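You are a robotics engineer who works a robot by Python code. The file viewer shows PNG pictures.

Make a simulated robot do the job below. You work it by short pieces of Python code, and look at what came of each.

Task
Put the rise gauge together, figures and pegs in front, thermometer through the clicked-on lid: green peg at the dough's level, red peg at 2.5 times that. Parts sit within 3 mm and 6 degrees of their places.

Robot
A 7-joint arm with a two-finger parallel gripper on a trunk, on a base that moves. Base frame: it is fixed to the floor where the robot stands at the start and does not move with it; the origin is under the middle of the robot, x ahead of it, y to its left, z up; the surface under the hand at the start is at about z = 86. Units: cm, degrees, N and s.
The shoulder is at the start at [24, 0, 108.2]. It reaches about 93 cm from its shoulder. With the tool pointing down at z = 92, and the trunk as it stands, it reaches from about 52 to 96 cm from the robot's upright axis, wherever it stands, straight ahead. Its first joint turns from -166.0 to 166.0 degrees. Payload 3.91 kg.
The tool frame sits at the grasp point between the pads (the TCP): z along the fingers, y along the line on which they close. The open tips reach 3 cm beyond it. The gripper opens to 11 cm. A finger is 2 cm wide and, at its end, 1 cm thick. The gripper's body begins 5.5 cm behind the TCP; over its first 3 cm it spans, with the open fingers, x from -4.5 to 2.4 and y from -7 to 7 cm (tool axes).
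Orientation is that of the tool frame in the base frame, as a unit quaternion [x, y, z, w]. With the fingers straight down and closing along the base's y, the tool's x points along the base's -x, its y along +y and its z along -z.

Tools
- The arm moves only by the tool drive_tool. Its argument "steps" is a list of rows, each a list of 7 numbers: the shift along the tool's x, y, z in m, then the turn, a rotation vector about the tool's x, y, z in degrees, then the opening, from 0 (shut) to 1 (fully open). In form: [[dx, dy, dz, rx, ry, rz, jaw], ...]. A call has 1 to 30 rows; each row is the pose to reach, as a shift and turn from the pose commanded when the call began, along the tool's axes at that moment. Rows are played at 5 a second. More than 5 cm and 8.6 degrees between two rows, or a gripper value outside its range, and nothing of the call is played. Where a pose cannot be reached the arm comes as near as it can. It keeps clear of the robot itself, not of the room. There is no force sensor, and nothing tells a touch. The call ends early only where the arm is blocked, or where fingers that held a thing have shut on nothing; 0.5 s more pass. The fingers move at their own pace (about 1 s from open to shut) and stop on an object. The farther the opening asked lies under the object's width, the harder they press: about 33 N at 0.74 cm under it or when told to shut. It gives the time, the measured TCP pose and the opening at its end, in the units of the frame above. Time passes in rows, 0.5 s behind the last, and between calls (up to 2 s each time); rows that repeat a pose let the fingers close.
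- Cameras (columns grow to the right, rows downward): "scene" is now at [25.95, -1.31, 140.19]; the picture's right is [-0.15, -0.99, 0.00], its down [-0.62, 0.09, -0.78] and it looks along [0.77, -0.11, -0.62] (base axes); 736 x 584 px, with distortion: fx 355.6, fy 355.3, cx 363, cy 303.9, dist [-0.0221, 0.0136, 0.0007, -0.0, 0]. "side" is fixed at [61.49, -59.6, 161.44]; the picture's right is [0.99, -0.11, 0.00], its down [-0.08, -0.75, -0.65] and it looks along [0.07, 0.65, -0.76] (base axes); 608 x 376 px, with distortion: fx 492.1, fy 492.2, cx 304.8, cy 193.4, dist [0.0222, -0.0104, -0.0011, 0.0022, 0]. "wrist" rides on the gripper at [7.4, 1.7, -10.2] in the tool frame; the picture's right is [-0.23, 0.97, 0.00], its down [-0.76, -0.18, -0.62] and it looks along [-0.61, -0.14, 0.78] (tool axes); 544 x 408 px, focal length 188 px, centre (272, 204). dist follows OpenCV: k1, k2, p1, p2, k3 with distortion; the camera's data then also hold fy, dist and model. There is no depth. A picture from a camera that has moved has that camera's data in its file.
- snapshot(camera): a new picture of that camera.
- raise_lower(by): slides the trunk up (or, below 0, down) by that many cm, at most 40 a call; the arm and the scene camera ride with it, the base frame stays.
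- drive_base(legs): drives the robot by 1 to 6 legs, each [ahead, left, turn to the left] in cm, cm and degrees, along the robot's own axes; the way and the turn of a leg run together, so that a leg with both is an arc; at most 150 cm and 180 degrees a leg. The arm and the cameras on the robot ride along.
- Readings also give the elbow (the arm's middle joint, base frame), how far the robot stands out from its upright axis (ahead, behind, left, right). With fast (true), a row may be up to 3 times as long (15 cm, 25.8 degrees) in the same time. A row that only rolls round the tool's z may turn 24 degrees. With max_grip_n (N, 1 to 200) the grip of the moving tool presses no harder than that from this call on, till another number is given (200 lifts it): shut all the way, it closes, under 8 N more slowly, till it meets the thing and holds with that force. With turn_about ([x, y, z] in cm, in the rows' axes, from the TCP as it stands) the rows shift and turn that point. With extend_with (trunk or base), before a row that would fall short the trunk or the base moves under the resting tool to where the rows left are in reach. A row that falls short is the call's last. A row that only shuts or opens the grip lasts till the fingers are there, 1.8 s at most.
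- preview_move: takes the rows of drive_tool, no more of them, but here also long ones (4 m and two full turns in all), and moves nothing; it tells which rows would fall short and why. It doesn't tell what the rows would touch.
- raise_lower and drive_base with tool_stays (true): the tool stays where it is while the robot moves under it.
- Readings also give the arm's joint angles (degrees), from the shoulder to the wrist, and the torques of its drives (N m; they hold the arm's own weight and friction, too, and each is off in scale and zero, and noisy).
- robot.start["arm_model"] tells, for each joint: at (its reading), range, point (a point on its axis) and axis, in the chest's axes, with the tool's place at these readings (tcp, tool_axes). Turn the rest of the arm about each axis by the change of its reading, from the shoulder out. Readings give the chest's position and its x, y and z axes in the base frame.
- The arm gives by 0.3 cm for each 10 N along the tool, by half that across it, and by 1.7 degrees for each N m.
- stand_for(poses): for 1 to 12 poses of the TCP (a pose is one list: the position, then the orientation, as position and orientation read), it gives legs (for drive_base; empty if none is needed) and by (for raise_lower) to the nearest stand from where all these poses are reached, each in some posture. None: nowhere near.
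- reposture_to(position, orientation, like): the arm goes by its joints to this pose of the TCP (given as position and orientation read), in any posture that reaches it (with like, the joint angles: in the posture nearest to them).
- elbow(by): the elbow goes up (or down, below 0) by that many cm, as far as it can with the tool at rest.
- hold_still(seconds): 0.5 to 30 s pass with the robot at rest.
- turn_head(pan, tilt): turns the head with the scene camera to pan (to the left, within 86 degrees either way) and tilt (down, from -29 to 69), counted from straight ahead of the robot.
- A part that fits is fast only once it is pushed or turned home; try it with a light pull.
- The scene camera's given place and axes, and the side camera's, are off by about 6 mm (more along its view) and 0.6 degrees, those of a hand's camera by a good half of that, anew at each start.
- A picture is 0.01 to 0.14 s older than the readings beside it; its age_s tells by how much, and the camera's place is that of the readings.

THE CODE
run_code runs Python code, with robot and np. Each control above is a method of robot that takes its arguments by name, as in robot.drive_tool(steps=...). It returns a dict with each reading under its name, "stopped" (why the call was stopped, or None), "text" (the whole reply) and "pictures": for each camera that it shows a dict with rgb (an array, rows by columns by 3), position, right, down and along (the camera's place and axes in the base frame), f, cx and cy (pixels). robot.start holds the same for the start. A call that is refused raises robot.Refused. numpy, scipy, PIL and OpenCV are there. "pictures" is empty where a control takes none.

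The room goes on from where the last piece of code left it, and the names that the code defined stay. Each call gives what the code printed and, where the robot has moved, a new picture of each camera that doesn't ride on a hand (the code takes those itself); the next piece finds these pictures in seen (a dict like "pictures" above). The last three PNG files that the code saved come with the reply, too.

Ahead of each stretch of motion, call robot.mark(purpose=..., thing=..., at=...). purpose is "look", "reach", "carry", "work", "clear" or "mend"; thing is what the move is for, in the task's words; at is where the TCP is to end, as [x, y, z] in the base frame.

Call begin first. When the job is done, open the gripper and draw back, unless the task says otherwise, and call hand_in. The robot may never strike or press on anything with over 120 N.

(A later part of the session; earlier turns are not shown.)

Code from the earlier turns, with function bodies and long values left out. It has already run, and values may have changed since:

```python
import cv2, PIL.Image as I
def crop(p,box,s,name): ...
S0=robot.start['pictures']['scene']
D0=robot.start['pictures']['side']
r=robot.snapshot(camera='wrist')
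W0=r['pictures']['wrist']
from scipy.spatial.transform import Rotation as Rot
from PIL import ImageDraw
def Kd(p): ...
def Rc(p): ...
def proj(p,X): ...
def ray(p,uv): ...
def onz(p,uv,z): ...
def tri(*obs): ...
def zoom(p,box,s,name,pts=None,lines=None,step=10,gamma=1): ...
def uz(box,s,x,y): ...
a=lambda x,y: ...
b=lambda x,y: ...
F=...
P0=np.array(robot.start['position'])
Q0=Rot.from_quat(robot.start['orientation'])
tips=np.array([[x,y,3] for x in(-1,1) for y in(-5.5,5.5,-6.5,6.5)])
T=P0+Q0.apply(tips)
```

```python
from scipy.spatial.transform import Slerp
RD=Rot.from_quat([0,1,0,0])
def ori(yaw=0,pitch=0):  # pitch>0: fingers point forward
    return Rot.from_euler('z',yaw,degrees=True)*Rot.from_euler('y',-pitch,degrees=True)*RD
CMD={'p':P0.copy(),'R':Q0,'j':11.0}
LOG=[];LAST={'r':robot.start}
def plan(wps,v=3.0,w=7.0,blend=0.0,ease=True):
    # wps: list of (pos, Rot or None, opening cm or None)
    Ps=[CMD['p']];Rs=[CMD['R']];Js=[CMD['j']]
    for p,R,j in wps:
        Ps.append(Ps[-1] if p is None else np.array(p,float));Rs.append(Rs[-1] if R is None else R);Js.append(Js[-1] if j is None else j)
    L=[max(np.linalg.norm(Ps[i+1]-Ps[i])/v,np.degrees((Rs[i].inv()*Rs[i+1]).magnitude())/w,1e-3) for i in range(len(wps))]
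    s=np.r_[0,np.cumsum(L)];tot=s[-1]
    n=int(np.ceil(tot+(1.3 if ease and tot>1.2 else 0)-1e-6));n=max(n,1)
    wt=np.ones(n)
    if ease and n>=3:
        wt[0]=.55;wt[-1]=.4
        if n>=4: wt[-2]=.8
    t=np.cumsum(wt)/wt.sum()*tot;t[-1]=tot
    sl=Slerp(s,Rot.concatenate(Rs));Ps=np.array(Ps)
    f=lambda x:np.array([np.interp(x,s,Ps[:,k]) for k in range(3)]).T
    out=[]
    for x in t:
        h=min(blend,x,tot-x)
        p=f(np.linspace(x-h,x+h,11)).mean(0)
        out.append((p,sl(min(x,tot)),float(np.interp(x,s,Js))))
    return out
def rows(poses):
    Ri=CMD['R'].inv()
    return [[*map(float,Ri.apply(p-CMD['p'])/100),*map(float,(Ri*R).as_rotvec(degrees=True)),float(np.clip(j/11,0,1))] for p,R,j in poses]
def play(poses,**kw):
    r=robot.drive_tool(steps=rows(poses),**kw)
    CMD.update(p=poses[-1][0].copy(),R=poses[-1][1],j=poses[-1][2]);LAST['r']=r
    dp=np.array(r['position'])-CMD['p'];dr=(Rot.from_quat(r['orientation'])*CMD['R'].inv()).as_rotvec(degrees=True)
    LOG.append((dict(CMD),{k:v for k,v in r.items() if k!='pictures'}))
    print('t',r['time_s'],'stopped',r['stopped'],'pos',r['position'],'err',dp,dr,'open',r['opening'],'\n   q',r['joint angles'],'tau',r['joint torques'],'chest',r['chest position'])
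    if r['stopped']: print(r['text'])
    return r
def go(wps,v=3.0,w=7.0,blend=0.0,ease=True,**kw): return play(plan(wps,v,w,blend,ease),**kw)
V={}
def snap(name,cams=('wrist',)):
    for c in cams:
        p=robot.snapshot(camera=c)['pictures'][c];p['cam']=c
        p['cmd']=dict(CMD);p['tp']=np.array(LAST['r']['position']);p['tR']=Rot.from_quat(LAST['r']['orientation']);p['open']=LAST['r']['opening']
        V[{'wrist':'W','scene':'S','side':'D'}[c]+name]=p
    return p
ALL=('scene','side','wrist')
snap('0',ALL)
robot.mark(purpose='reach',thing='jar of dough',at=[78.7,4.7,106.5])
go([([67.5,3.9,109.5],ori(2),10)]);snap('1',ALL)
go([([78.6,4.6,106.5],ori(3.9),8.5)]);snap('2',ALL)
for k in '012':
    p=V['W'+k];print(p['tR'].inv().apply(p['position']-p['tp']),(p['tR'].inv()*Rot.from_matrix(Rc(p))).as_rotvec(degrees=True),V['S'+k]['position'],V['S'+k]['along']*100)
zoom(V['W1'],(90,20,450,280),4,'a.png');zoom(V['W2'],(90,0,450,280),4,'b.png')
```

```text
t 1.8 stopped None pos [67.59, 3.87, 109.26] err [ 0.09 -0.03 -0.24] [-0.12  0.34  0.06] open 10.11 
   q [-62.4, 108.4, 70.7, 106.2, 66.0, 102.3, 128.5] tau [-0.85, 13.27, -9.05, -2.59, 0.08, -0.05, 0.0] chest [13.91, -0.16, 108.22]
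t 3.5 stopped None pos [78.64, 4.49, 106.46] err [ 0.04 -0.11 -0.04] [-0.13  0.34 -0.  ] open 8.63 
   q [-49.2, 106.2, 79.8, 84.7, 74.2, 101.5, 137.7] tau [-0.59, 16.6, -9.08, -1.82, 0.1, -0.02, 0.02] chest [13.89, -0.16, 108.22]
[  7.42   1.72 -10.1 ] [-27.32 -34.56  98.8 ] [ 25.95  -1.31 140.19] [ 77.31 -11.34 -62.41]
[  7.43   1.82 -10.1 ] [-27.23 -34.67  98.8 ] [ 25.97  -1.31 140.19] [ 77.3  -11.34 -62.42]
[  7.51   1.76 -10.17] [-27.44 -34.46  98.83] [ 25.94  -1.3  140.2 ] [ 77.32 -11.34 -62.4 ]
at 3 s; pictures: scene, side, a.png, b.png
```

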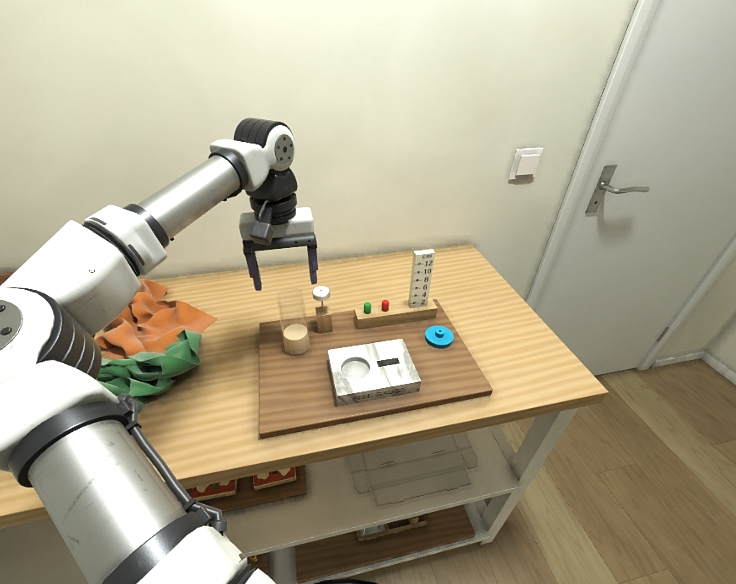

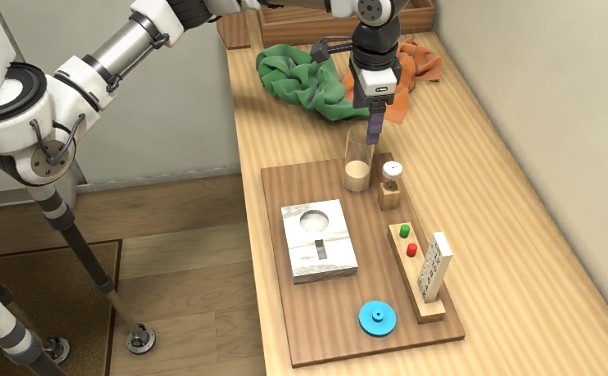

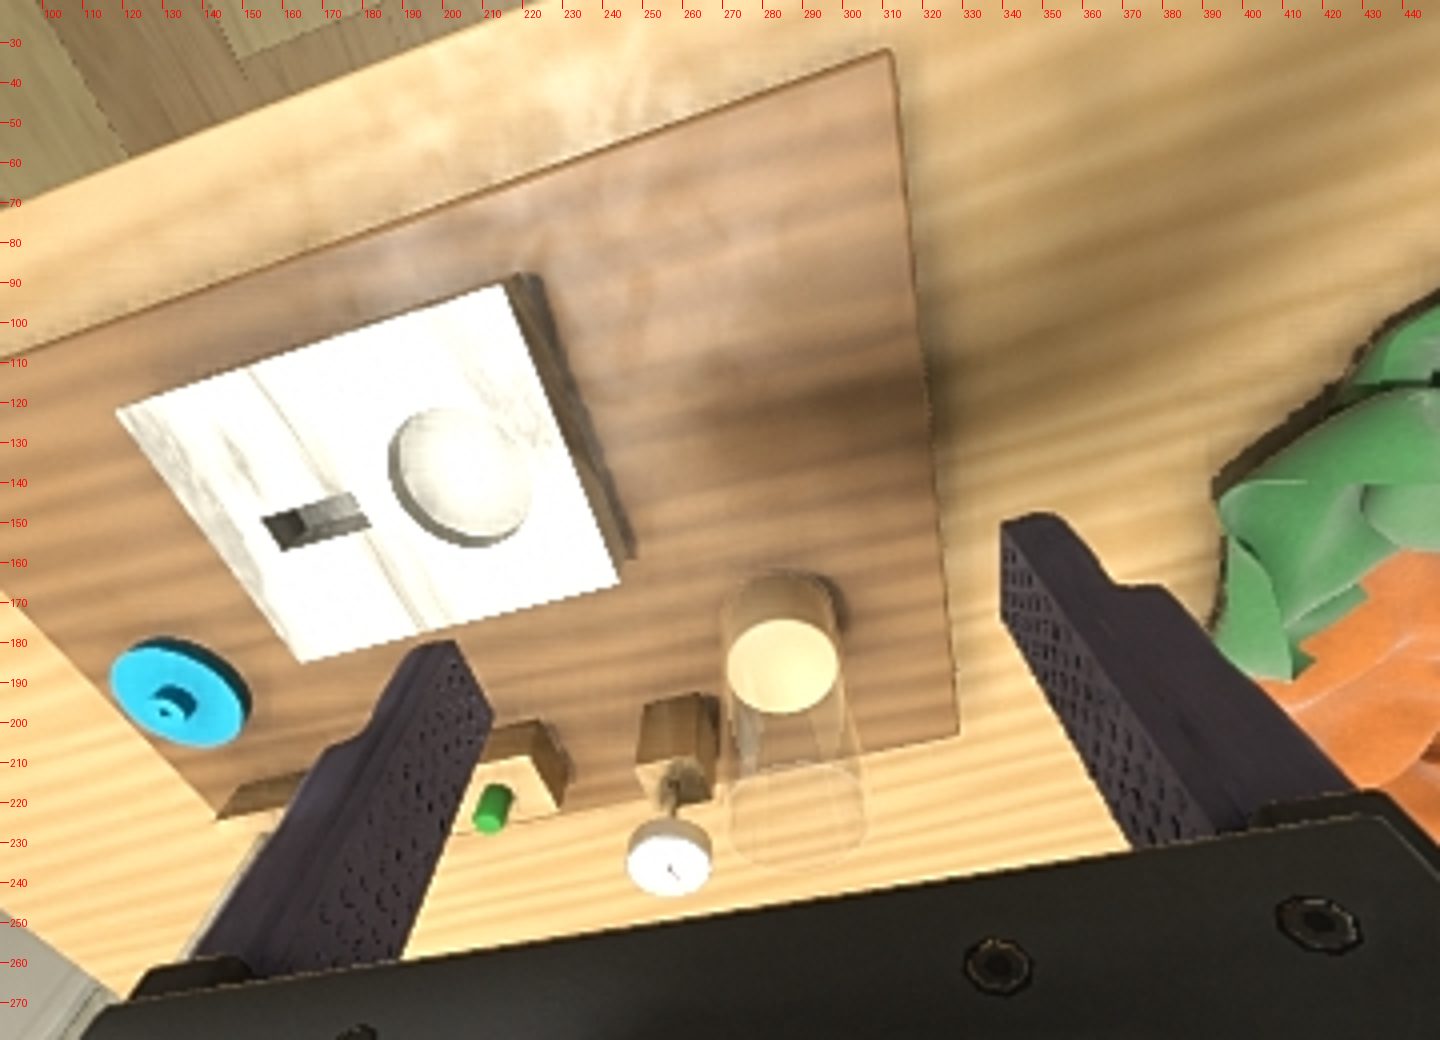

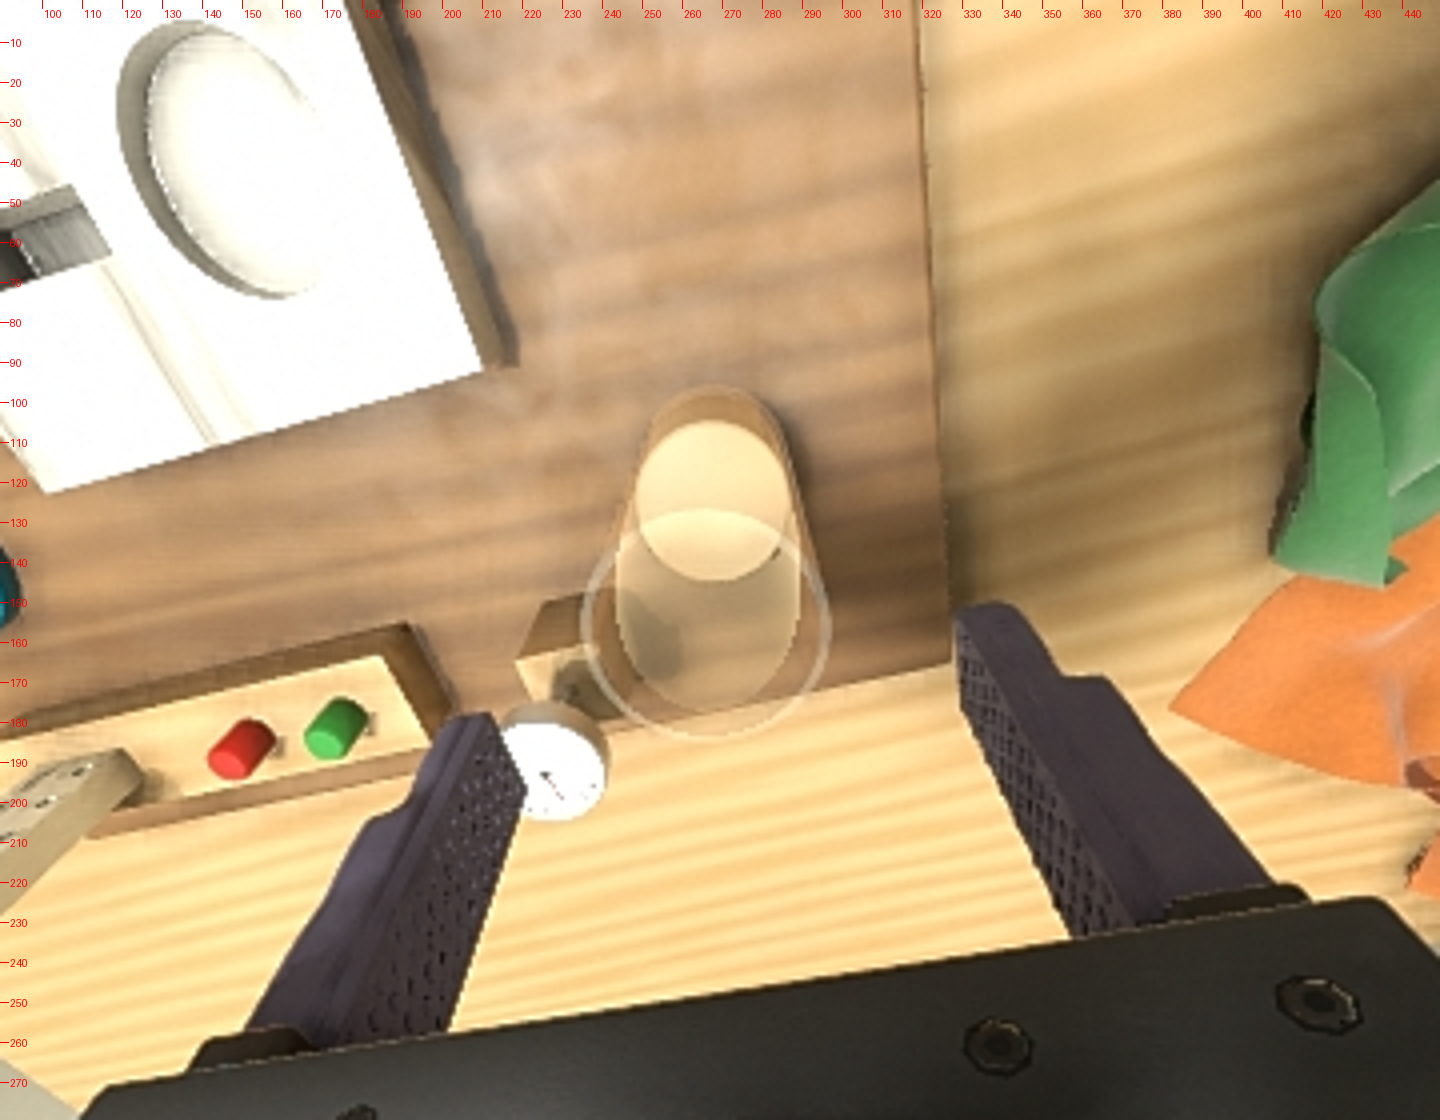

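```python
PAR={};PRI={}
def par(n,v,s=None):
    PAR[n]=float(v);PRI[n]=(float(v),s if s else 3.0)
for c,st,sr in(('W',.35,.4),('S',.6,.6),('D',.6,.6)):
    for i in range(3): par(f'{c}t{i}',0,st*(1.5 if i==2 else 1));par(f'{c}r{i}',0,sr)
    par(c+'bias',0,.3)
par('Wf',0,.003)
def addview(k,st=.03,sr=.05):
    V[k]['Rc']=Rc(V[k])
    if k[0]=='W':
        for i in range(3): par(f'{k}_t{i}',0,st);par(f'{k}_r{i}',0,sr)
for k in V: addview(k)
MT=np.mean([V['W'+k]['tR'].inv().apply(V['W'+k]['position']-V['W'+k]['tp']) for k in '012'],0)
MR=Rot.concatenate([V['W'+k]['tR'].inv()*Rot.from_matrix(Rc(V['W'+k])) for k in '012']).mean().as_matrix()
rv=lambda v:cv2.Rodrigues(np.radians(np.array(v,float)))[0]
def nomcam(P,k):
    p=V[k];R=p['Rc'];t=p['position']
    if k[0]=='W':
        t=t+np.array([P[f'{k}_t{i}'] for i in range(3)]);R=rv([P[f'{k}_r{i}'] for i in range(3)])@R
    return t,R
def cam(P,k):
    t,R=nomcam(P,k);c=k[0]
    return t+R@np.array([P[f'{c}t{i}'] for i in range(3)]),R@rv([P[f'{c}r{i}'] for i in range(3)])
def tool(P,k):
    t,R=nomcam(P,'W'+k[1:]);Rt=R@MR.T;return t-Rt@MT,Rt
def pj(P,k,X,tr=None):
    t,R=tr or cam(P,k);p=V[k];c=(np.atleast_2d(X)-t)@R
    x=c[:,0]/c[:,2];y=c[:,1]/c[:,2]
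    if k[0]=='W':
        f=p['f']*(1+P['Wf']);return np.c_[f*x+271.5,f*y+203.5]
    d=p['dist'];r2=x*x+y*y;kk=1+d[0]*r2+d[1]*r2**2
    return np.c_[p['f']*(x*kk+2*d[2]*x*y+d[3]*(r2+2*x*x))+p['cx']-.5,p['fy']*(y*kk+d[2]*(r2+2*y*y)+2*d[3]*x*y)+p['cy']-.5]
def C(k):
    t,R=cam(PAR,k);p=dict(V[k]);p.update(position=t,right=R[:,0],down=R[:,1],along=R[:,2],cx=p['cx']-.5,cy=p['cy']-.5)
    if k[0]=='W':p['f']=p['f']*(1+PAR['Wf'])
    return p
def loc(P,o,x,y,z):
    a=np.radians(P[o+'.a']);c,s=np.cos(a),np.sin(a);x,y,z=np.broadcast_arrays(np.atleast_1d(x),y,z)
    return np.c_[P[o+'.x']+c*x-s*y,P[o+'.y']+s*x+c*y,z]
def obj(o,**kw):
    for k,v in kw.items(): par(o+'.'+k,*(v if isinstance(v,tuple) else (v,)))
obj('board',x=75.1,y=-8.8,a=4,hx=13.9,hy=20.7,z=87.9);obj('base',x=69.05,y=-9.3,a=4,hx=5.45,hy=7.4,z=91)
obj('slot',x=0,y=-3,hx=.68,hy=2.04,d=2);obj('rec',x=0,y=3.15,r=2.75,d=1)
obj('rack',x=84.55,y=-17.1,a=4,hx=2,hy=9,z=91)
obj('jar',x=78.5,y=4.5,rd=2.4,zd=92.46,r=2.65,z=100.6);obj('lid',x=76.8,y=-24.8,r=3.05,z=89,rk=.9,zk=90.16)
obj('th',x=83.36,y=-1.23,r=1.8,z=98.36);obj('fin',z=(3,.5),hx=(.9,.2),o=(0,.1))
SG={'FL':(-1,1),'FR':(-1,-1),'BR':(1,-1),'BL':(1,1)}
def corner(P,o,c):
    sx,sy=SG[c]
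    if o=='slot': return loc(P,'base',P['slot.x']+sx*P['slot.hx'],P['slot.y']+sy*P['slot.hy'],P['base.z'])
    return loc(P,o,sx*P[o+'.hx'],sy*P[o+'.hy'],P[o+'.z'])
def intool(P,k,X):
    t,R=tool(P,k);return t+np.atleast_2d(X)@R.T
def fpt(sx,sy): return lambda P,k:intool(P,k,[sx*P['fin.hx'],sy*(V[k]['open']/2+P['fin.o']),P['fin.z']])
PT={o+c:(lambda P,k,o=o,c=c:corner(P,o,c)) for o in('base','board','slot','rack') for c in SG}
PT['lidhole']=lambda P,k:np.array([[P['lid.x'],P['lid.y'],P['lid.zk']]]);PT['thermo']=lambda P,k:np.array([[P['th.x'],P['th.y'],P['th.z']+.1]])
PT['dough']=lambda P,k:np.array([[P['jar.x'],P['jar.y'],P['jar.zd']]])
for sx in(1,-1):
    for sy in(1,-1):PT[f'f{sx}{sy}']=fpt(sx,sy)
OBS=[]
for n,(u,v) in F.items():
    if n in PT: OBS+=[('S0',n,u,.5),('D0',n,v,.5)]
def addobs(k,o,s,d,sg=.5):
    for n,(x,y) in d.items(): OBS.append((k,n,uz(o,s,x,y),sg))
addobs('W0',(125,100),5,{'baseFL':(640,264),'baseFR':(307,362),'baseBR':(433,549),'baseBL':(721,477),'boardFL':(948,77),'boardFR':(50,360),'boardBL':(1024,584),'slotFL':(498,420),'slotFR':(417,438),'slotBR':(431,461),'slotBL':(509,441),'dough':(865,543),'thermo':(772,726),'rackFL':(629,620),'rackBL':(652,665),'f11':(1109,247),'f-11':(1106,366),'f1-1':(364,406),'f-1-1':(416,499)})
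addobs('W1',(90,20),4,{'baseFL':(502,283),'baseFR':(115,409),'baseBR':(302,662),'baseBL':(620,582),'boardFL':(890,50),'boardBL':(958,734),'boardBR':(217,821),'slotFL':(352,491),'slotFR':(261,516),'slotBR':(282,552),'slotBL':(372,525),'dough':(782,665),'thermo':(670,868),'rackFL':(530,755),'rackBL':(559,810),'lidhole':(165,712),'f11':(1001,522),'f-11':(1002,620),'f1-1':(454,641),'f-1-1':(493,713)})
addobs('W2',(90,0),4,{'baseBR':(47,494),'baseBL':(483,370),'boardBL':(952,662),'slotFL':(72,184),'slotBL':(113,254),'dough':(713,500),'thermo':(545,776),'rackFL':(382,655),'f11':(956,611),'f-11':(961,707),'f1-1':(491,714),'f-1-1':(528,790)})
addobs('S0',(185,235),7,{'f11':(333,712),'f-11':(345,635),'f1-1':(1057,642)},.7)
EDG={}  # (view,curve)->(t,uv,n,sign,sigma)
CUR={}
def resview(P,k):
    tr=cam(P,k);out=[]
    for kk,n,uv,s in OBS:
        if kk==k: out.append((pj(P,k,PT[n](P,k),tr)[0]-uv)/s)
    for (kk,n),(t,uv,nn,sg,s) in EDG.items():
        if kk==k: out.append((((pj(P,k,CUR[n](P,k,t),tr)-uv)*nn).sum(1)-sg*P[k[0]+'bias'])/s)
    return np.concatenate(out) if out else np.zeros(0)
class Tr(dict):
    def __getitem__(s,k): s.used.add(k);return dict.__getitem__(s,k)
SIG={}
def solve(free=None,views=None,quiet=False):
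    views=views or sorted({o[0] for o in OBS}|{k for k,_ in EDG})
    dep={}
    for k in views:
        T=Tr(PAR);T.used=set();resview(T,k);dep[k]=T.used
    names=[n for n in PAR if (free is None or any(n.startswith(f) for f in free)) and any(n in d for d in dep.values())]
    views=[k for k in views if any(n in dep[k] for n in names)]
    mu=np.array([PRI[n][0] for n in names]);sg=np.array([PRI[n][1] for n in names])
    for it in range(8):
        x=np.array([PAR[n] for n in names]);H=np.diag(1/sg**2);g=(x-mu)/sg**2;rms={}
        for k in views:
            r0=resview(PAR,k);idx=[i for i,n in enumerate(names) if n in dep[k]];J=np.zeros((len(r0),len(idx)))
            for j,i in enumerate(idx):
                PAR[names[i]]+=1e-4;J[:,j]=(resview(PAR,k)-r0)/1e-4;PAR[names[i]]=x[i]
            w=1/(1+(r0/1.5)**2);H[np.ix_(idx,idx)]+=J.T@(J*w[:,None]);g[idx]+=J.T@(w*r0);rms[k]=round(float(np.sqrt(np.mean(r0**2))),2)
        dx=-np.linalg.solve(H,g)
        for n,v in zip(names,x+dx):PAR[n]=float(v)
        if abs(dx).max()<2e-3:break
    SIG.update(zip(names,np.sqrt(np.diag(np.linalg.inv(H)))))
    if not quiet:print(rms)
def show(*pre):
    for f in pre: print('  '.join(f'{n}={PAR[n]:.3f}({SIG.get(n,0):.2f})' for n in PAR if n.startswith(f)))
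solve();show('Wt','Wr','Wf','St','Sr','Dt','Dr','board','base','slot','rack','jar','lid','th','fin')
for k in '012':
    t,R=tool(PAR,'W'+k);p=V['W'+k];Rt=p['Rc']@MR.T;t0=p['position']-Rt@MT
    print(t0-p['cmd']['p'],(Rot.from_matrix(Rt)*p['cmd']['R'].inv()).as_rotvec(degrees=True),t-t0)
```

```text
Traceback (most recent call last):
  File "code5", line 47, in <module>
    obj('th',x=83.36,y=-1.23,r=1.8,z=98.36);obj('fin',z=(3,.5),hx=(.9,.2),o=(0,.1))
                                            ~~~^^^^^^^^^^^^^^^^^^^^^^^^^^^^^^^^^^^^
TypeError: obj() got multiple values for argument 'o'
at 3 s; pictures: none, as the robot has not moved
```

```python
def obj(_o,**kw):
    for k,v in kw.items(): par(_o+'.'+k,*(v if isinstance(v,tuple) else (v,)))
obj('fin',z=(3,.5),hx=(.9,.2),o=(0,.1))
SG={'FL':(-1,1),'FR':(-1,-1),'BR':(1,-1),'BL':(1,1)}
def corner(P,o,c):
    sx,sy=SG[c]
    if o=='slot': return loc(P,'base',P['slot.x']+sx*P['slot.hx'],P['slot.y']+sy*P['slot.hy'],P['base.z'])
    return loc(P,o,sx*P[o+'.hx'],sy*P[o+'.hy'],P[o+'.z'])
def intool(P,k,X):
    t,R=tool(P,k);return t+np.atleast_2d(X)@R.T
def fpt(sx,sy): return lambda P,k:intool(P,k,[sx*P['fin.hx'],sy*(V[k]['open']/2+P['fin.o']),P['fin.z']])
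PT={o+c:(lambda P,k,o=o,c=c:corner(P,o,c)) for o in('base','board','slot','rack') for c in SG}
PT['lidhole']=lambda P,k:np.array([[P['lid.x'],P['lid.y'],P['lid.zk']]]);PT['thermo']=lambda P,k:np.array([[P['th.x'],P['th.y'],P['th.z']+.1]])
PT['dough']=lambda P,k:np.array([[P['jar.x'],P['jar.y'],P['jar.zd']]])
for sx in(1,-1):
    for sy in(1,-1):PT[f'f{sx}{sy}']=fpt(sx,sy)
OBS=[]
for n,(u,v) in F.items():
    if n in PT: OBS+=[('S0',n,u,.5),('D0',n,v,.5)]
def addobs(k,o,s,d,sg=.5):
    for n,(x,y) in d.items(): OBS.append((k,n,uz(o,s,x,y),sg))
addobs('W0',(125,100),5,{'baseFL':(640,264),'baseFR':(307,362),'baseBR':(433,549),'baseBL':(721,477),'boardFL':(948,77),'boardFR':(50,360),'boardBL':(1024,584),'slotFL':(498,420),'slotFR':(417,438),'slotBR':(431,461),'slotBL':(509,441),'dough':(865,543),'thermo':(772,726),'rackFL':(629,620),'rackBL':(652,665),'f11':(1109,247),'f-11':(1106,366),'f1-1':(364,406),'f-1-1':(416,499)})
addobs('W1',(90,20),4,{'baseFL':(502,283),'baseFR':(115,409),'baseBR':(302,662),'baseBL':(620,582),'boardFL':(890,50),'boardBL':(958,734),'boardBR':(217,821),'slotFL':(352,491),'slotFR':(261,516),'slotBR':(282,552),'slotBL':(372,525),'dough':(782,665),'thermo':(670,868),'rackFL':(530,755),'rackBL':(559,810),'lidhole':(165,712),'f11':(1001,522),'f-11':(1002,620),'f1-1':(454,641),'f-1-1':(493,713)})
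addobs('W2',(90,0),4,{'baseBR':(47,494),'baseBL':(483,370),'boardBL':(952,662),'slotFL':(72,184),'slotBL':(113,254),'dough':(713,500),'thermo':(545,776),'rackFL':(382,655),'f11':(956,611),'f-11':(961,707),'f1-1':(491,714),'f-1-1':(528,790)})
addobs('S0',(185,235),7,{'f11':(333,712),'f-11':(345,635),'f1-1':(1057,642)},.7)
EDG={}  # (view,curve)->(t,uv,n,sign,sigma)
CUR={}
def resview(P,k):
    tr=cam(P,k);out=[]
    for kk,n,uv,s in OBS:
        if kk==k: out.append((pj(P,k,PT[n](P,k),tr)[0]-uv)/s)
    for (kk,n),(t,uv,nn,sg,s) in EDG.items():
        if kk==k: out.append((((pj(P,k,CUR[n](P,k,t),tr)-uv)*nn).sum(1)-sg*P[k[0]+'bias'])/s)
    return np.concatenate(out) if out else np.zeros(0)
class Tr(dict):
    def __getitem__(s,k): s.used.add(k);return dict.__getitem__(s,k)
SIG={}
def solve(free=None,views=None,quiet=False):
    views=views or sorted({o[0] for o in OBS}|{k for k,_ in EDG})
    dep={}
    for k in views:
        T=Tr(PAR);T.used=set();resview(T,k);dep[k]=T.used
    names=[n for n in PAR if (free is None or any(n.startswith(f) for f in free)) and any(n in d for d in dep.values())]
    views=[k for k in views if any(n in dep[k] for n in names)]
    mu=np.array([PRI[n][0] for n in names]);sg=np.array([PRI[n][1] for n in names])
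    for it in range(8):
        x=np.array([PAR[n] for n in names]);H=np.diag(1/sg**2);g=(x-mu)/sg**2;rms={}
        for k in views:
            r0=resview(PAR,k);idx=[i for i,n in enumerate(names) if n in dep[k]];J=np.zeros((len(r0),len(idx)))
            for j,i in enumerate(idx):
                PAR[names[i]]+=1e-4;J[:,j]=(resview(PAR,k)-r0)/1e-4;PAR[names[i]]=x[i]
            w=1/(1+(r0/1.5)**2);H[np.ix_(idx,idx)]+=J.T@(J*w[:,None]);g[idx]+=J.T@(w*r0);rms[k]=round(float(np.sqrt(np.mean(r0**2))),2)
        dx=-np.linalg.solve(H,g)
        for n,v in zip(names,x+dx):PAR[n]=float(v)
        if abs(dx).max()<2e-3:break
    SIG.update(zip(names,np.sqrt(np.diag(np.linalg.inv(H)))))
    if not quiet:print(rms)
def show(*pre):
    for f in pre: print('  '.join(f'{n}={PAR[n]:.3f}({SIG.get(n,0):.2f})' for n in PAR if n.startswith(f)))
solve();solve();show('Wt','Wr','Wf','St','Sr','Dt','Dr','board','base','slot','rack','jar','lid','th','fin')
for k in '012':
    t,R=tool(PAR,'W'+k);p=V['W'+k];Rt=p['Rc']@MR.T;t0=p['position']-Rt@MT
    print(t0-p['cmd']['p'],(Rot.from_matrix(Rt)*p['cmd']['R'].inv()).as_rotvec(degrees=True),t-t0)
```

```text
{'D0': 0.47, 'S0': 0.57, 'W0': 0.51, 'W1': 5.97, 'W2': 0.63}
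{'D0': 0.47, 'S0': 0.57, 'W0': 0.51, 'W1': 5.97, 'W2': 0.63}
Wt0=-0.025(0.04)  Wt1=-0.074(0.17)  Wt2=0.584(0.23)
Wr0=-0.388(0.16)  Wr1=0.325(0.15)  Wr2=0.080(0.11)
Wf=-0.000(0.00)
St0=-0.163(0.16)  St1=-0.001(0.25)  St2=-0.560(0.29)
Sr0=-0.078(0.16)  Sr1=0.373(0.16)  Sr2=-0.043(0.14)
Dt0=0.076(0.35)  Dt1=0.051(0.36)  Dt2=-0.619(0.37)
Dr0=-0.124(0.21)  Dr1=-0.312(0.22)  Dr2=-0.065(0.19)
board.x=74.707(0.12)  board.y=-9.222(0.09)  board.a=3.970(0.14)  board.hx=13.847(0.06)  board.hy=20.817(0.08)  board.z=87.843(0.31)
base.x=68.751(0.11)  base.y=-9.622(0.08)  base.a=3.982(0.17)  base.hx=5.485(0.03)  base.hy=7.478(0.04)  base.z=90.919(0.29)
slot.x=-0.001(0.03)  slot.y=-3.022(0.03)  slot.hx=0.718(0.02)  slot.hy=2.012(0.03)  slot.d=2.000(0.00)
rack.x=84.221(0.13)  rack.y=-17.567(0.12)  rack.a=3.420(0.32)  rack.hx=1.919(0.05)  rack.hy=8.988(0.05)  rack.z=90.900(0.31)
jar.x=78.018(0.12)  jar.y=4.232(0.06)  jar.rd=2.400(0.00)  jar.zd=92.365(0.32)  jar.r=2.650(0.00)  jar.z=100.600(0.00)
lid.x=76.524(0.13)  lid.y=-25.244(0.14)  lid.r=3.050(0.00)  lid.z=89.000(0.00)  lid.rk=0.900(0.00)  lid.zk=90.111(0.31)
th.x=83.095(0.12)  th.y=-1.521(0.07)  th.r=1.800(0.00)  th.z=98.171(0.30)
fin.z=2.711(0.28)  fin.hx=0.940(0.02)  fin.o=0.033(0.05)
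[ 0.03 -0.05 -0.02] [-0.01  0.01  0.01] [-0.01  0.01 -0.01]
[ 0.11 -0.   -0.26] [-0.24  0.35  0.03] [ 0.02 -0.01  0.03]
[-0.01 -0.09  0.  ] [0.   0.33 0.02] [-0.01  0.   -0.02]
at 3 s; pictures: none, as the robot has not moved
```

```python
from scipy.ndimage import map_coordinates,gaussian_filter1d
OBS=[o for o in OBS if not(o[0]=='W1' and o[1]=='boardBR')]
def seg(o,c1,c2): return lambda P,k,t:corner(P,o,c1)*(1-t[:,None])+corner(P,o,c2)*t[:,None]
for o in('base','board','slot','rack'):
    for n,(c1,c2) in {'F':('FL','FR'),'R':('FR','BR'),'B':('BR','BL'),'L':('BL','FL')}.items(): CUR[o+n]=seg(o,c1,c2)
def ring(c,r,t): return np.array(c).reshape(1,3)+r*np.c_[np.cos(2*np.pi*t),np.sin(2*np.pi*t),0*t]
CUR['rec']=lambda P,k,t:ring(loc(P,'base',P['rec.x'],P['rec.y'],P['base.z']),P['rec.r'],t)
CUR['recbot']=lambda P,k,t:ring(loc(P,'base',P['rec.x'],P['rec.y'],P['base.z']-P['rec.d']),P['rec.r'],t)
def circ(o,r,z): return lambda P,k,t:ring([P[o+'.x'],P[o+'.y'],P[z]],P[r],t)
CUR['dough']=circ('jar','jar.rd','jar.zd');CUR['rim']=circ('jar','jar.r','jar.z');CUR['jarbot']=circ('jar','jar.r','board.z')
CUR['lid']=circ('lid','lid.r','lid.z');CUR['lidbot']=circ('lid','lid.r','board.z');CUR['knob']=circ('lid','lid.rk','lid.zk');CUR['th']=circ('th','th.r','th.z')
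def gmask(k):
    # gripper silhouette in view k
    m=np.zeros(V[k]['rgb'].shape[:2],np.uint8);h=V[k]['open']/2
    boxes=[((-1.15,1.15),(s*h,s*(h+1.1)),(-1,3)) for s in(1,-1)]+[((-1.2,1.2),(s*h,s*(h+1.7)),(-5.5,.6)) for s in(1,-1)]+[((-2.5,2.4),(-7,7),(-8 if k[0]=='W' else -20,-5.3))]
    for bx in boxes:
        X=np.array([[x,y,z] for x in bx[0] for y in bx[1] for z in bx[2]])
        uv=np.clip(pj(PAR,k,intool(PAR,k,X)),-3000,3000);cv2.fillConvexPoly(m,cv2.convexHull(uv.round().astype(np.int32)),1)
    return cv2.dilate(m,np.ones((5,5),np.uint8))
def edges(k,n,rng=((.04,.96),),w=1.8,thr=6,s=.4,pol=0,mask=True,sp=2.0):
    a=V[k]['rgb'].astype(float);ts=[]
    for t0,t1 in rng:
        uv=pj(PAR,k,CUR[n](PAR,k,np.linspace(t0,t1,30)));L=np.linalg.norm(np.diff(uv,axis=0),axis=1).sum()
        ts.append(np.linspace(t0,t1,int(np.clip(L/sp,3,45))))
    t=np.concatenate(ts);uv=pj(PAR,k,CUR[n](PAR,k,t));d=pj(PAR,k,CUR[n](PAR,k,t+1e-4))-uv;d/=np.linalg.norm(d,axis=1)[:,None];nn=np.c_[-d[:,1],d[:,0]]
    m=gmask(k) if mask else np.zeros(a.shape[:2]);H,W=m.shape;out=[];ss=np.arange(-w-2,w+2.01,.1)
    for i in range(len(t)):
        u,v=uv[i]
        if not(3<u<W-4 and 3<v<H-4) or m[int(round(v)),int(round(u))]:continue
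        pr=np.mean([[map_coordinates(a[...,c],[v+ss*nn[i,1]+e*d[i,1],u+ss*nn[i,0]+e*d[i,0]],order=1,mode='nearest') for c in range(3)] for e in(-.7,0,.7)],0)
        g=gaussian_filter1d(np.array([.3,.59,.11])@pr,5,order=1)*10
        mg=abs(g) if pol==0 else g*pol
        pk=[j for j in range(1,len(ss)-1) if abs(ss[j])<=w and mg[j]>=mg[j-1] and mg[j]>mg[j+1] and mg[j]>thr]
        if not pk:continue
        j=max(pk,key=lambda j:mg[j]*np.exp(-(ss[j]/w)**2))
        out.append((t[i],uv[i]+ss[j]*nn[i],nn[i],np.sign(g[j])))
    if len(out)>=2: EDG[(k,n)]=tuple(np.array(x) for x in zip(*out))+(s,)
    else: EDG.pop((k,n),None)
def view(k,box,s,name,curves=None,**kw):
    cs=[n for kk,n in EDG if kk==k]
    pts=np.concatenate([EDG[(k,n)][1] for n in cs]) if cs else None
    zoom(V[k],box,s,name,pts=pts,lines=[pj(PAR,k,CUR[n](PAR,k,np.linspace(0,1,60))) for n in (curves or [])],**kw)
FULL=((0,.98),)
# normals point outward for CCW curves seen from above
def static(k,w=1.8,board='FLBR',rack='FL',slot='FRBL',rec=True,base='FRBL'):
    for e in base: edges(k,'base'+e,w=w,pol=-1,thr=12)
    for e in slot: edges(k,'slot'+e,rng=((.2,.8),),w=w,pol=1,thr=12)
    if rec: edges(k,'rec',FULL,w=w,pol=1,thr=12)
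    for e in rack: edges(k,'rack'+e,w=w,pol=-1,thr=12,s=.6)
    for e in board:
        if e=='B': edges(k,'boardB',w=w,pol=1,thr=10,s=.7)
solve(quiet=True)
for it in range(2):
    for k in('S0','D0','W0','W1','W2'):
        static(k);edges(k,'dough',FULL,pol=-1);edges(k,'th',FULL,pol=-1,thr=10)
    solve(quiet=it==0)
for k,uv in(('W2',[uz((90,0),4,*q) for q in[(581,620),(831,630),(715,741),(700,508)]]),('W1',[uz((90,20),4,*q) for q in[(866,820),(800,868),(790,760)]])):
    for z in(100,100.5,101): print(k,z,[round(float(np.linalg.norm(onz(C(k),q,z)[:2]-[PAR['jar.x'],PAR['jar.y']])),2) for q in uv])
show('Wt','Wr','Wf','Wb','St','Sr','Sb','Dt','Dr','Db','board','base','slot','rec','rack','jar','lid','th','fin')
view('W1',(90,20,450,280),4,'a.png',['rim','jarbot','lid']);view('W2',(0,0,360,280),4,'b.png',['rim','jarbot','recbot']);view('D0',(250,120,480,375),5,'c.png',['rim','jarbot','lid'])
```

```text
{'D0': 0.43, 'S0': 0.52, 'W0': 0.48, 'W1': 0.41, 'W2': 0.42}
W2 100 [2.9, 2.86, 3.55, 2.17]
W2 100.5 [2.79, 2.75, 3.23, 2.31]
W2 101 [2.69, 2.66, 2.91, 2.46]
W1 100 [2.97, 3.97, 1.39]
W1 100.5 [2.65, 3.4, 1.82]
W1 101 [2.4, 2.83, 2.25]
Wt0=-0.008(0.03)  Wt1=-0.097(0.17)  Wt2=0.532(0.23)
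Wr0=-0.381(0.09)  Wr1=0.271(0.09)  Wr2=0.054(0.09)
Wf=-0.000(0.00)
Wbias=0.202(0.04)
St0=-0.073(0.13)  St1=0.124(0.23)  St2=-0.702(0.24)
Sr0=0.050(0.10)  Sr1=0.307(0.11)  Sr2=-0.171(0.09)
Sbias=0.170(0.04)
Dt0=0.069(0.24)  Dt1=-0.047(0.26)  Dt2=-0.792(0.31)
Dr0=-0.155(0.12)  Dr1=-0.333(0.15)  Dr2=-0.117(0.12)
Dbias=0.114(0.04)
board.x=74.746(0.09)  board.y=-9.228(0.06)  board.a=4.069(0.11)  board.hx=13.935(0.04)  board.hy=20.837(0.07)  board.z=87.912(0.29)
base.x=68.707(0.08)  base.y=-9.645(0.05)  base.a=4.013(0.11)  base.hx=5.494(0.02)  base.hy=7.477(0.02)  base.z=90.982(0.28)
slot.x=-0.001(0.01)  slot.y=-3.011(0.01)  slot.hx=0.751(0.01)  slot.hy=2.040(0.01)  slot.d=2.000(0.00)
rec.x=-0.004(0.01)  rec.y=3.183(0.01)  rec.r=2.680(0.01)  rec.d=1.000(0.00)
rack.x=84.212(0.11)  rack.y=-17.578(0.08)  rack.a=4.078(0.15)  rack.hx=1.898(0.05)  rack.hy=8.990(0.04)  rack.z=91.010(0.28)
jar.x=78.072(0.08)  jar.y=4.206(0.04)  jar.rd=2.302(0.01)  jar.zd=92.447(0.28)  jar.r=2.650(0.00)  jar.z=100.600(0.00)
lid.x=76.500(0.11)  lid.y=-25.267(0.11)  lid.r=3.050(0.00)  lid.z=89.000(0.00)  lid.rk=0.900(0.00)  lid.zk=90.196(0.29)
th.x=83.049(0.08)  th.y=-1.520(0.04)  th.r=1.685(0.01)  th.z=98.186(0.28)
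fin.z=2.776(0.27)  fin.hx=0.948(0.02)  fin.o=0.070(0.04)
at 3 s; pictures: a.png, b.png, c.png
```

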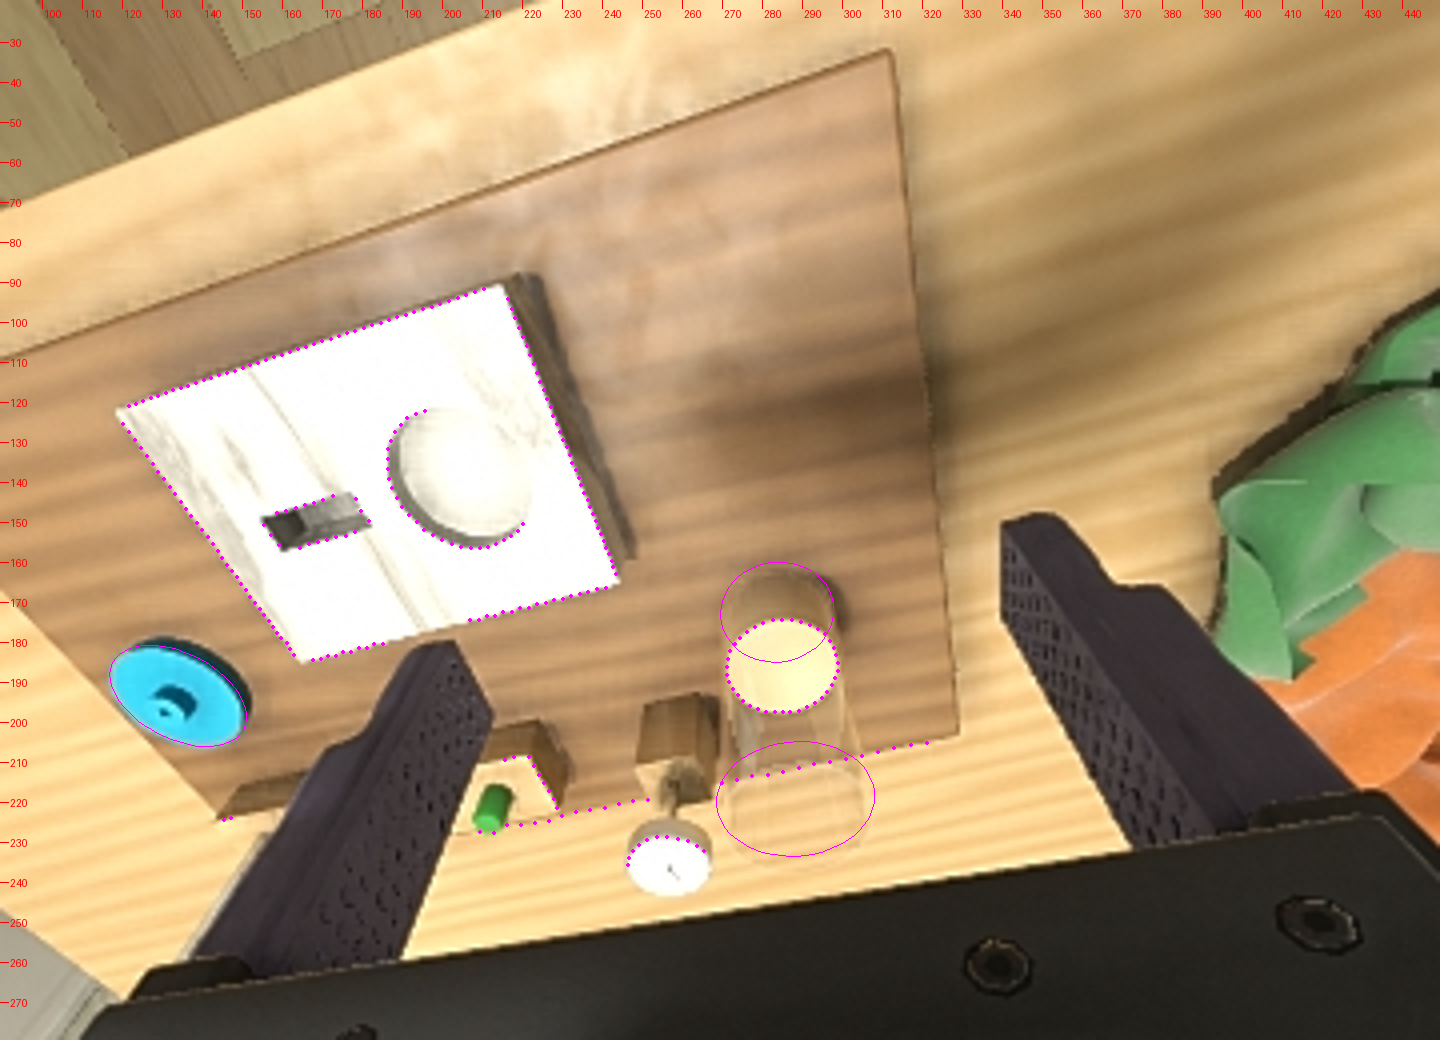

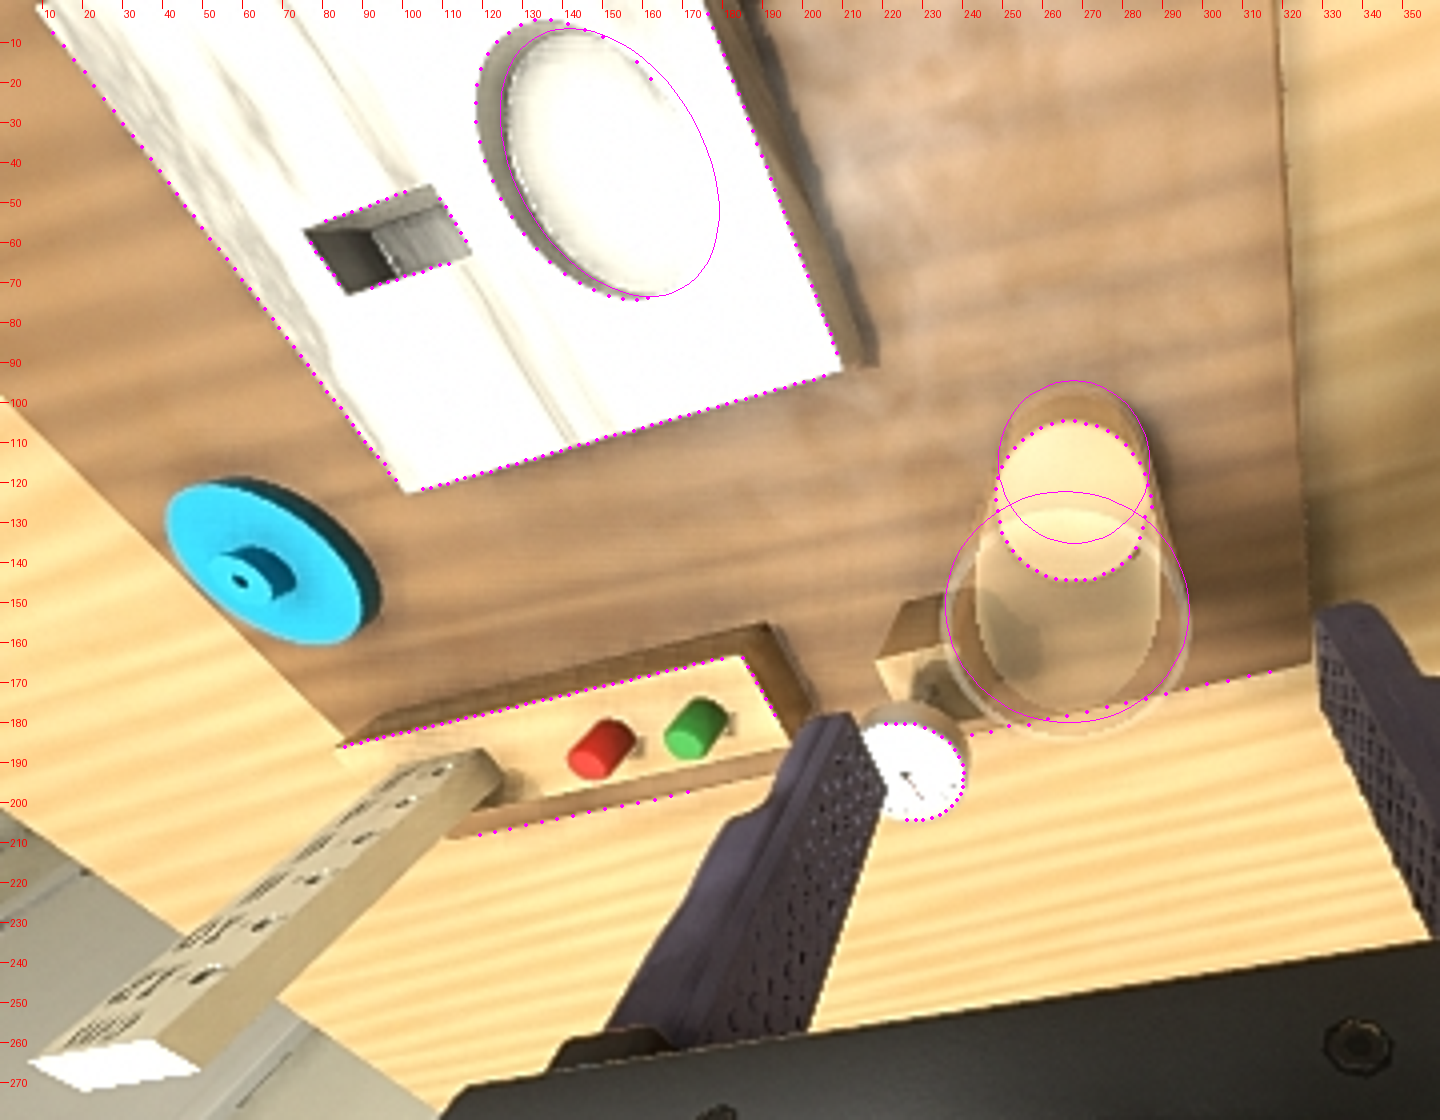

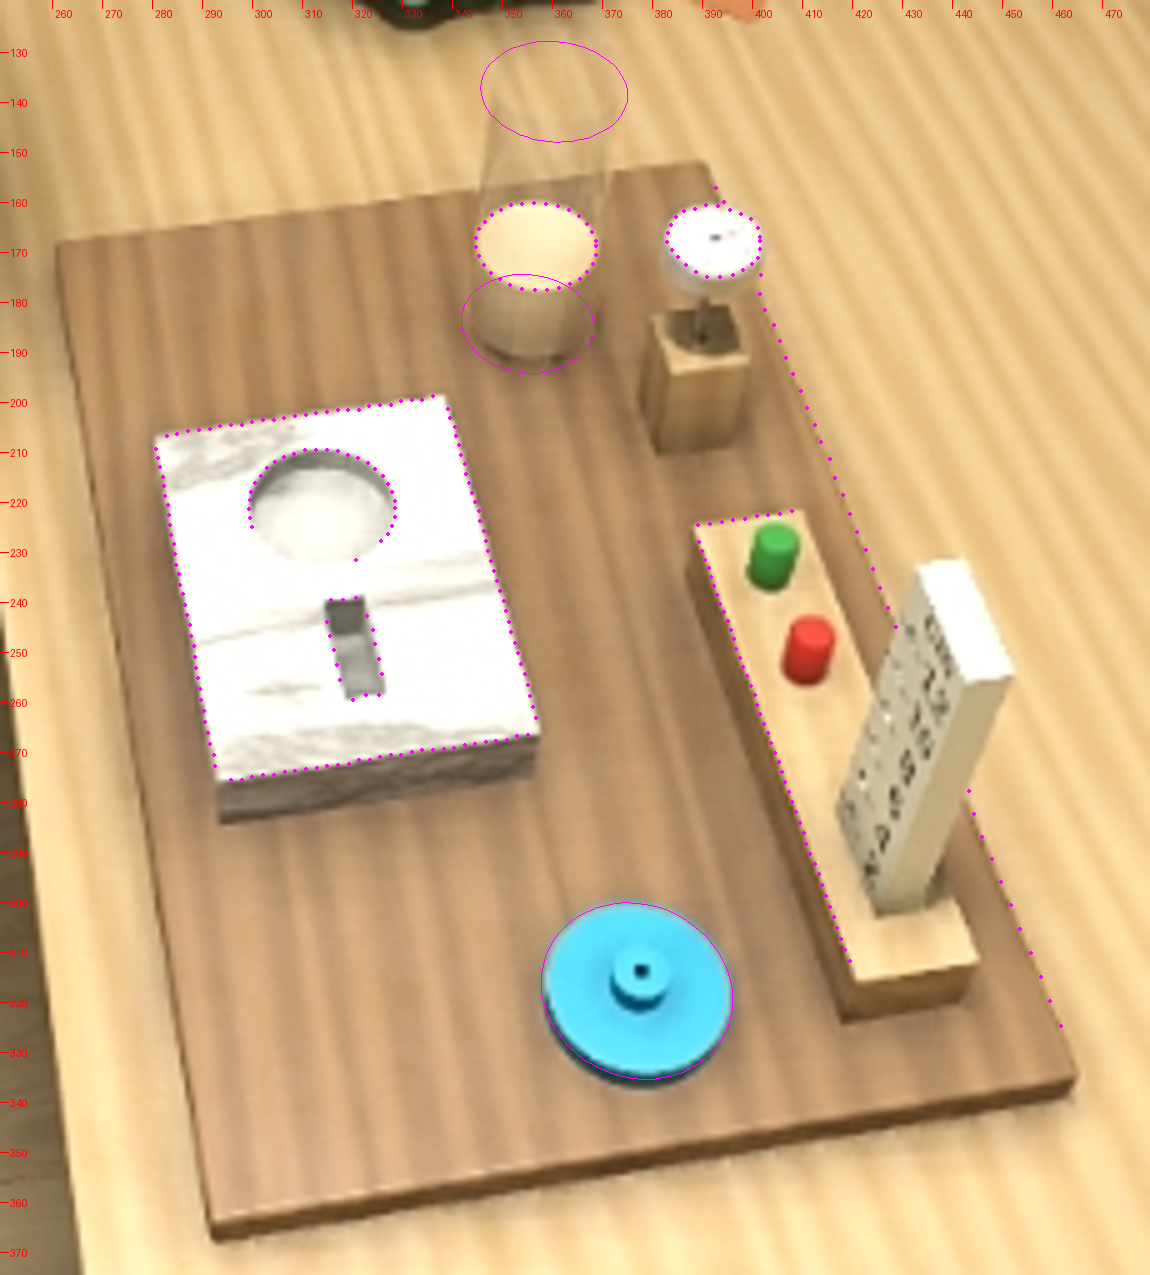

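```python
PRI['base.hx']=(5.5,.015);PRI['base.hy']=(7.5,.015)
PAR['jar.z']=101.4;PAR['jar.r']=2.6
edges('W2','rim',FULL,w=1.2,pol=-1,thr=4);solve();show('jar','base','fin')
print(len(EDG[('W2','rim')][0]))
J=np.array([PAR['jar.x'],PAR['jar.y']+.04,100.4])
robot.mark(purpose='reach',thing='jar of dough',at=J.tolist())
go([([J[0],J[1],104.6],ori(4),7.6),(J,None,6.6)],v=2.2)
go([(None,None,0)],max_grip_n=15)
snap('3',ALL)
for c in 'WSD':addview(c+'3')
static('W3');edges('W3','dough',FULL,pol=-1);solve()
def st(k):
    t,R=tool(PAR,k);p=V[k];Rt=p['Rc']@MR.T;t0=p['position']-Rt@MT
    print(k,'tool-cmd',t-p['cmd']['p'],(Rot.from_matrix(R)*p['cmd']['R'].inv()).as_rotvec(degrees=True),'| raw',t0-p['cmd']['p'],(Rot.from_matrix(Rt)*p['cmd']['R'].inv()).as_rotvec(degrees=True))
st('W3');show('jar')
view('W3',(0,0,400,280),3,'a.png',['rim','jarbot'])
```

```text
{'D0': 0.43, 'S0': 0.52, 'W0': 0.48, 'W1': 0.41, 'W2': 0.43}
jar.x=78.080(0.08)  jar.y=4.197(0.03)  jar.rd=2.306(0.01)  jar.zd=92.408(0.28)  jar.r=2.584(0.01)  jar.z=101.525(0.28)
base.x=68.702(0.08)  base.y=-9.676(0.04)  base.a=4.008(0.11)  base.hx=5.502(0.01)  base.hy=7.493(0.01)  base.z=90.944(0.27)
fin.z=2.791(0.27)  fin.hx=0.948(0.02)  fin.o=0.074(0.04)
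39
t 5.5 stopped None pos [78.2, 4.24, 100.12] err [ 0.12  0.   -0.28] [-0.11 -0.    0.01] open 6.52 
   q [-50.8, 101.8, 83.3, 90.4, 78.0, 96.4, 135.0] tau [-1.27, 16.35, -9.4, -1.91, 0.05, 0.1, 0.04] chest [13.9, -0.16, 108.22]
t 6.7 stopped None pos [78.21, 4.28, 100.13] err [ 0.13  0.04 -0.27] [-0.23 -0.01  0.01] open 5.17 
   q [-50.9, 101.8, 83.3, 90.4, 78.0, 96.4, 135.1] tau [-0.37, 16.21, -9.25, -1.77, 0.06, 0.13, -0.02] chest [13.9, -0.16, 108.22]
{'D0': 0.44, 'S0': 0.53, 'W0': 0.49, 'W1': 0.42, 'W2': 0.43, 'W3': 0.49}
W3 tool-cmd [ 0.1   0.   -0.12] [-0.13 -0.02  0.1 ] | raw [ 0.1   0.   -0.12] [-0.13 -0.01  0.1 ]
jar.x=78.089(0.07)  jar.y=4.192(0.03)  jar.rd=2.309(0.01)  jar.zd=92.405(0.28)  jar.r=2.584(0.01)  jar.z=101.516(0.28)
at 7 s; pictures: scene, side, a.png
```

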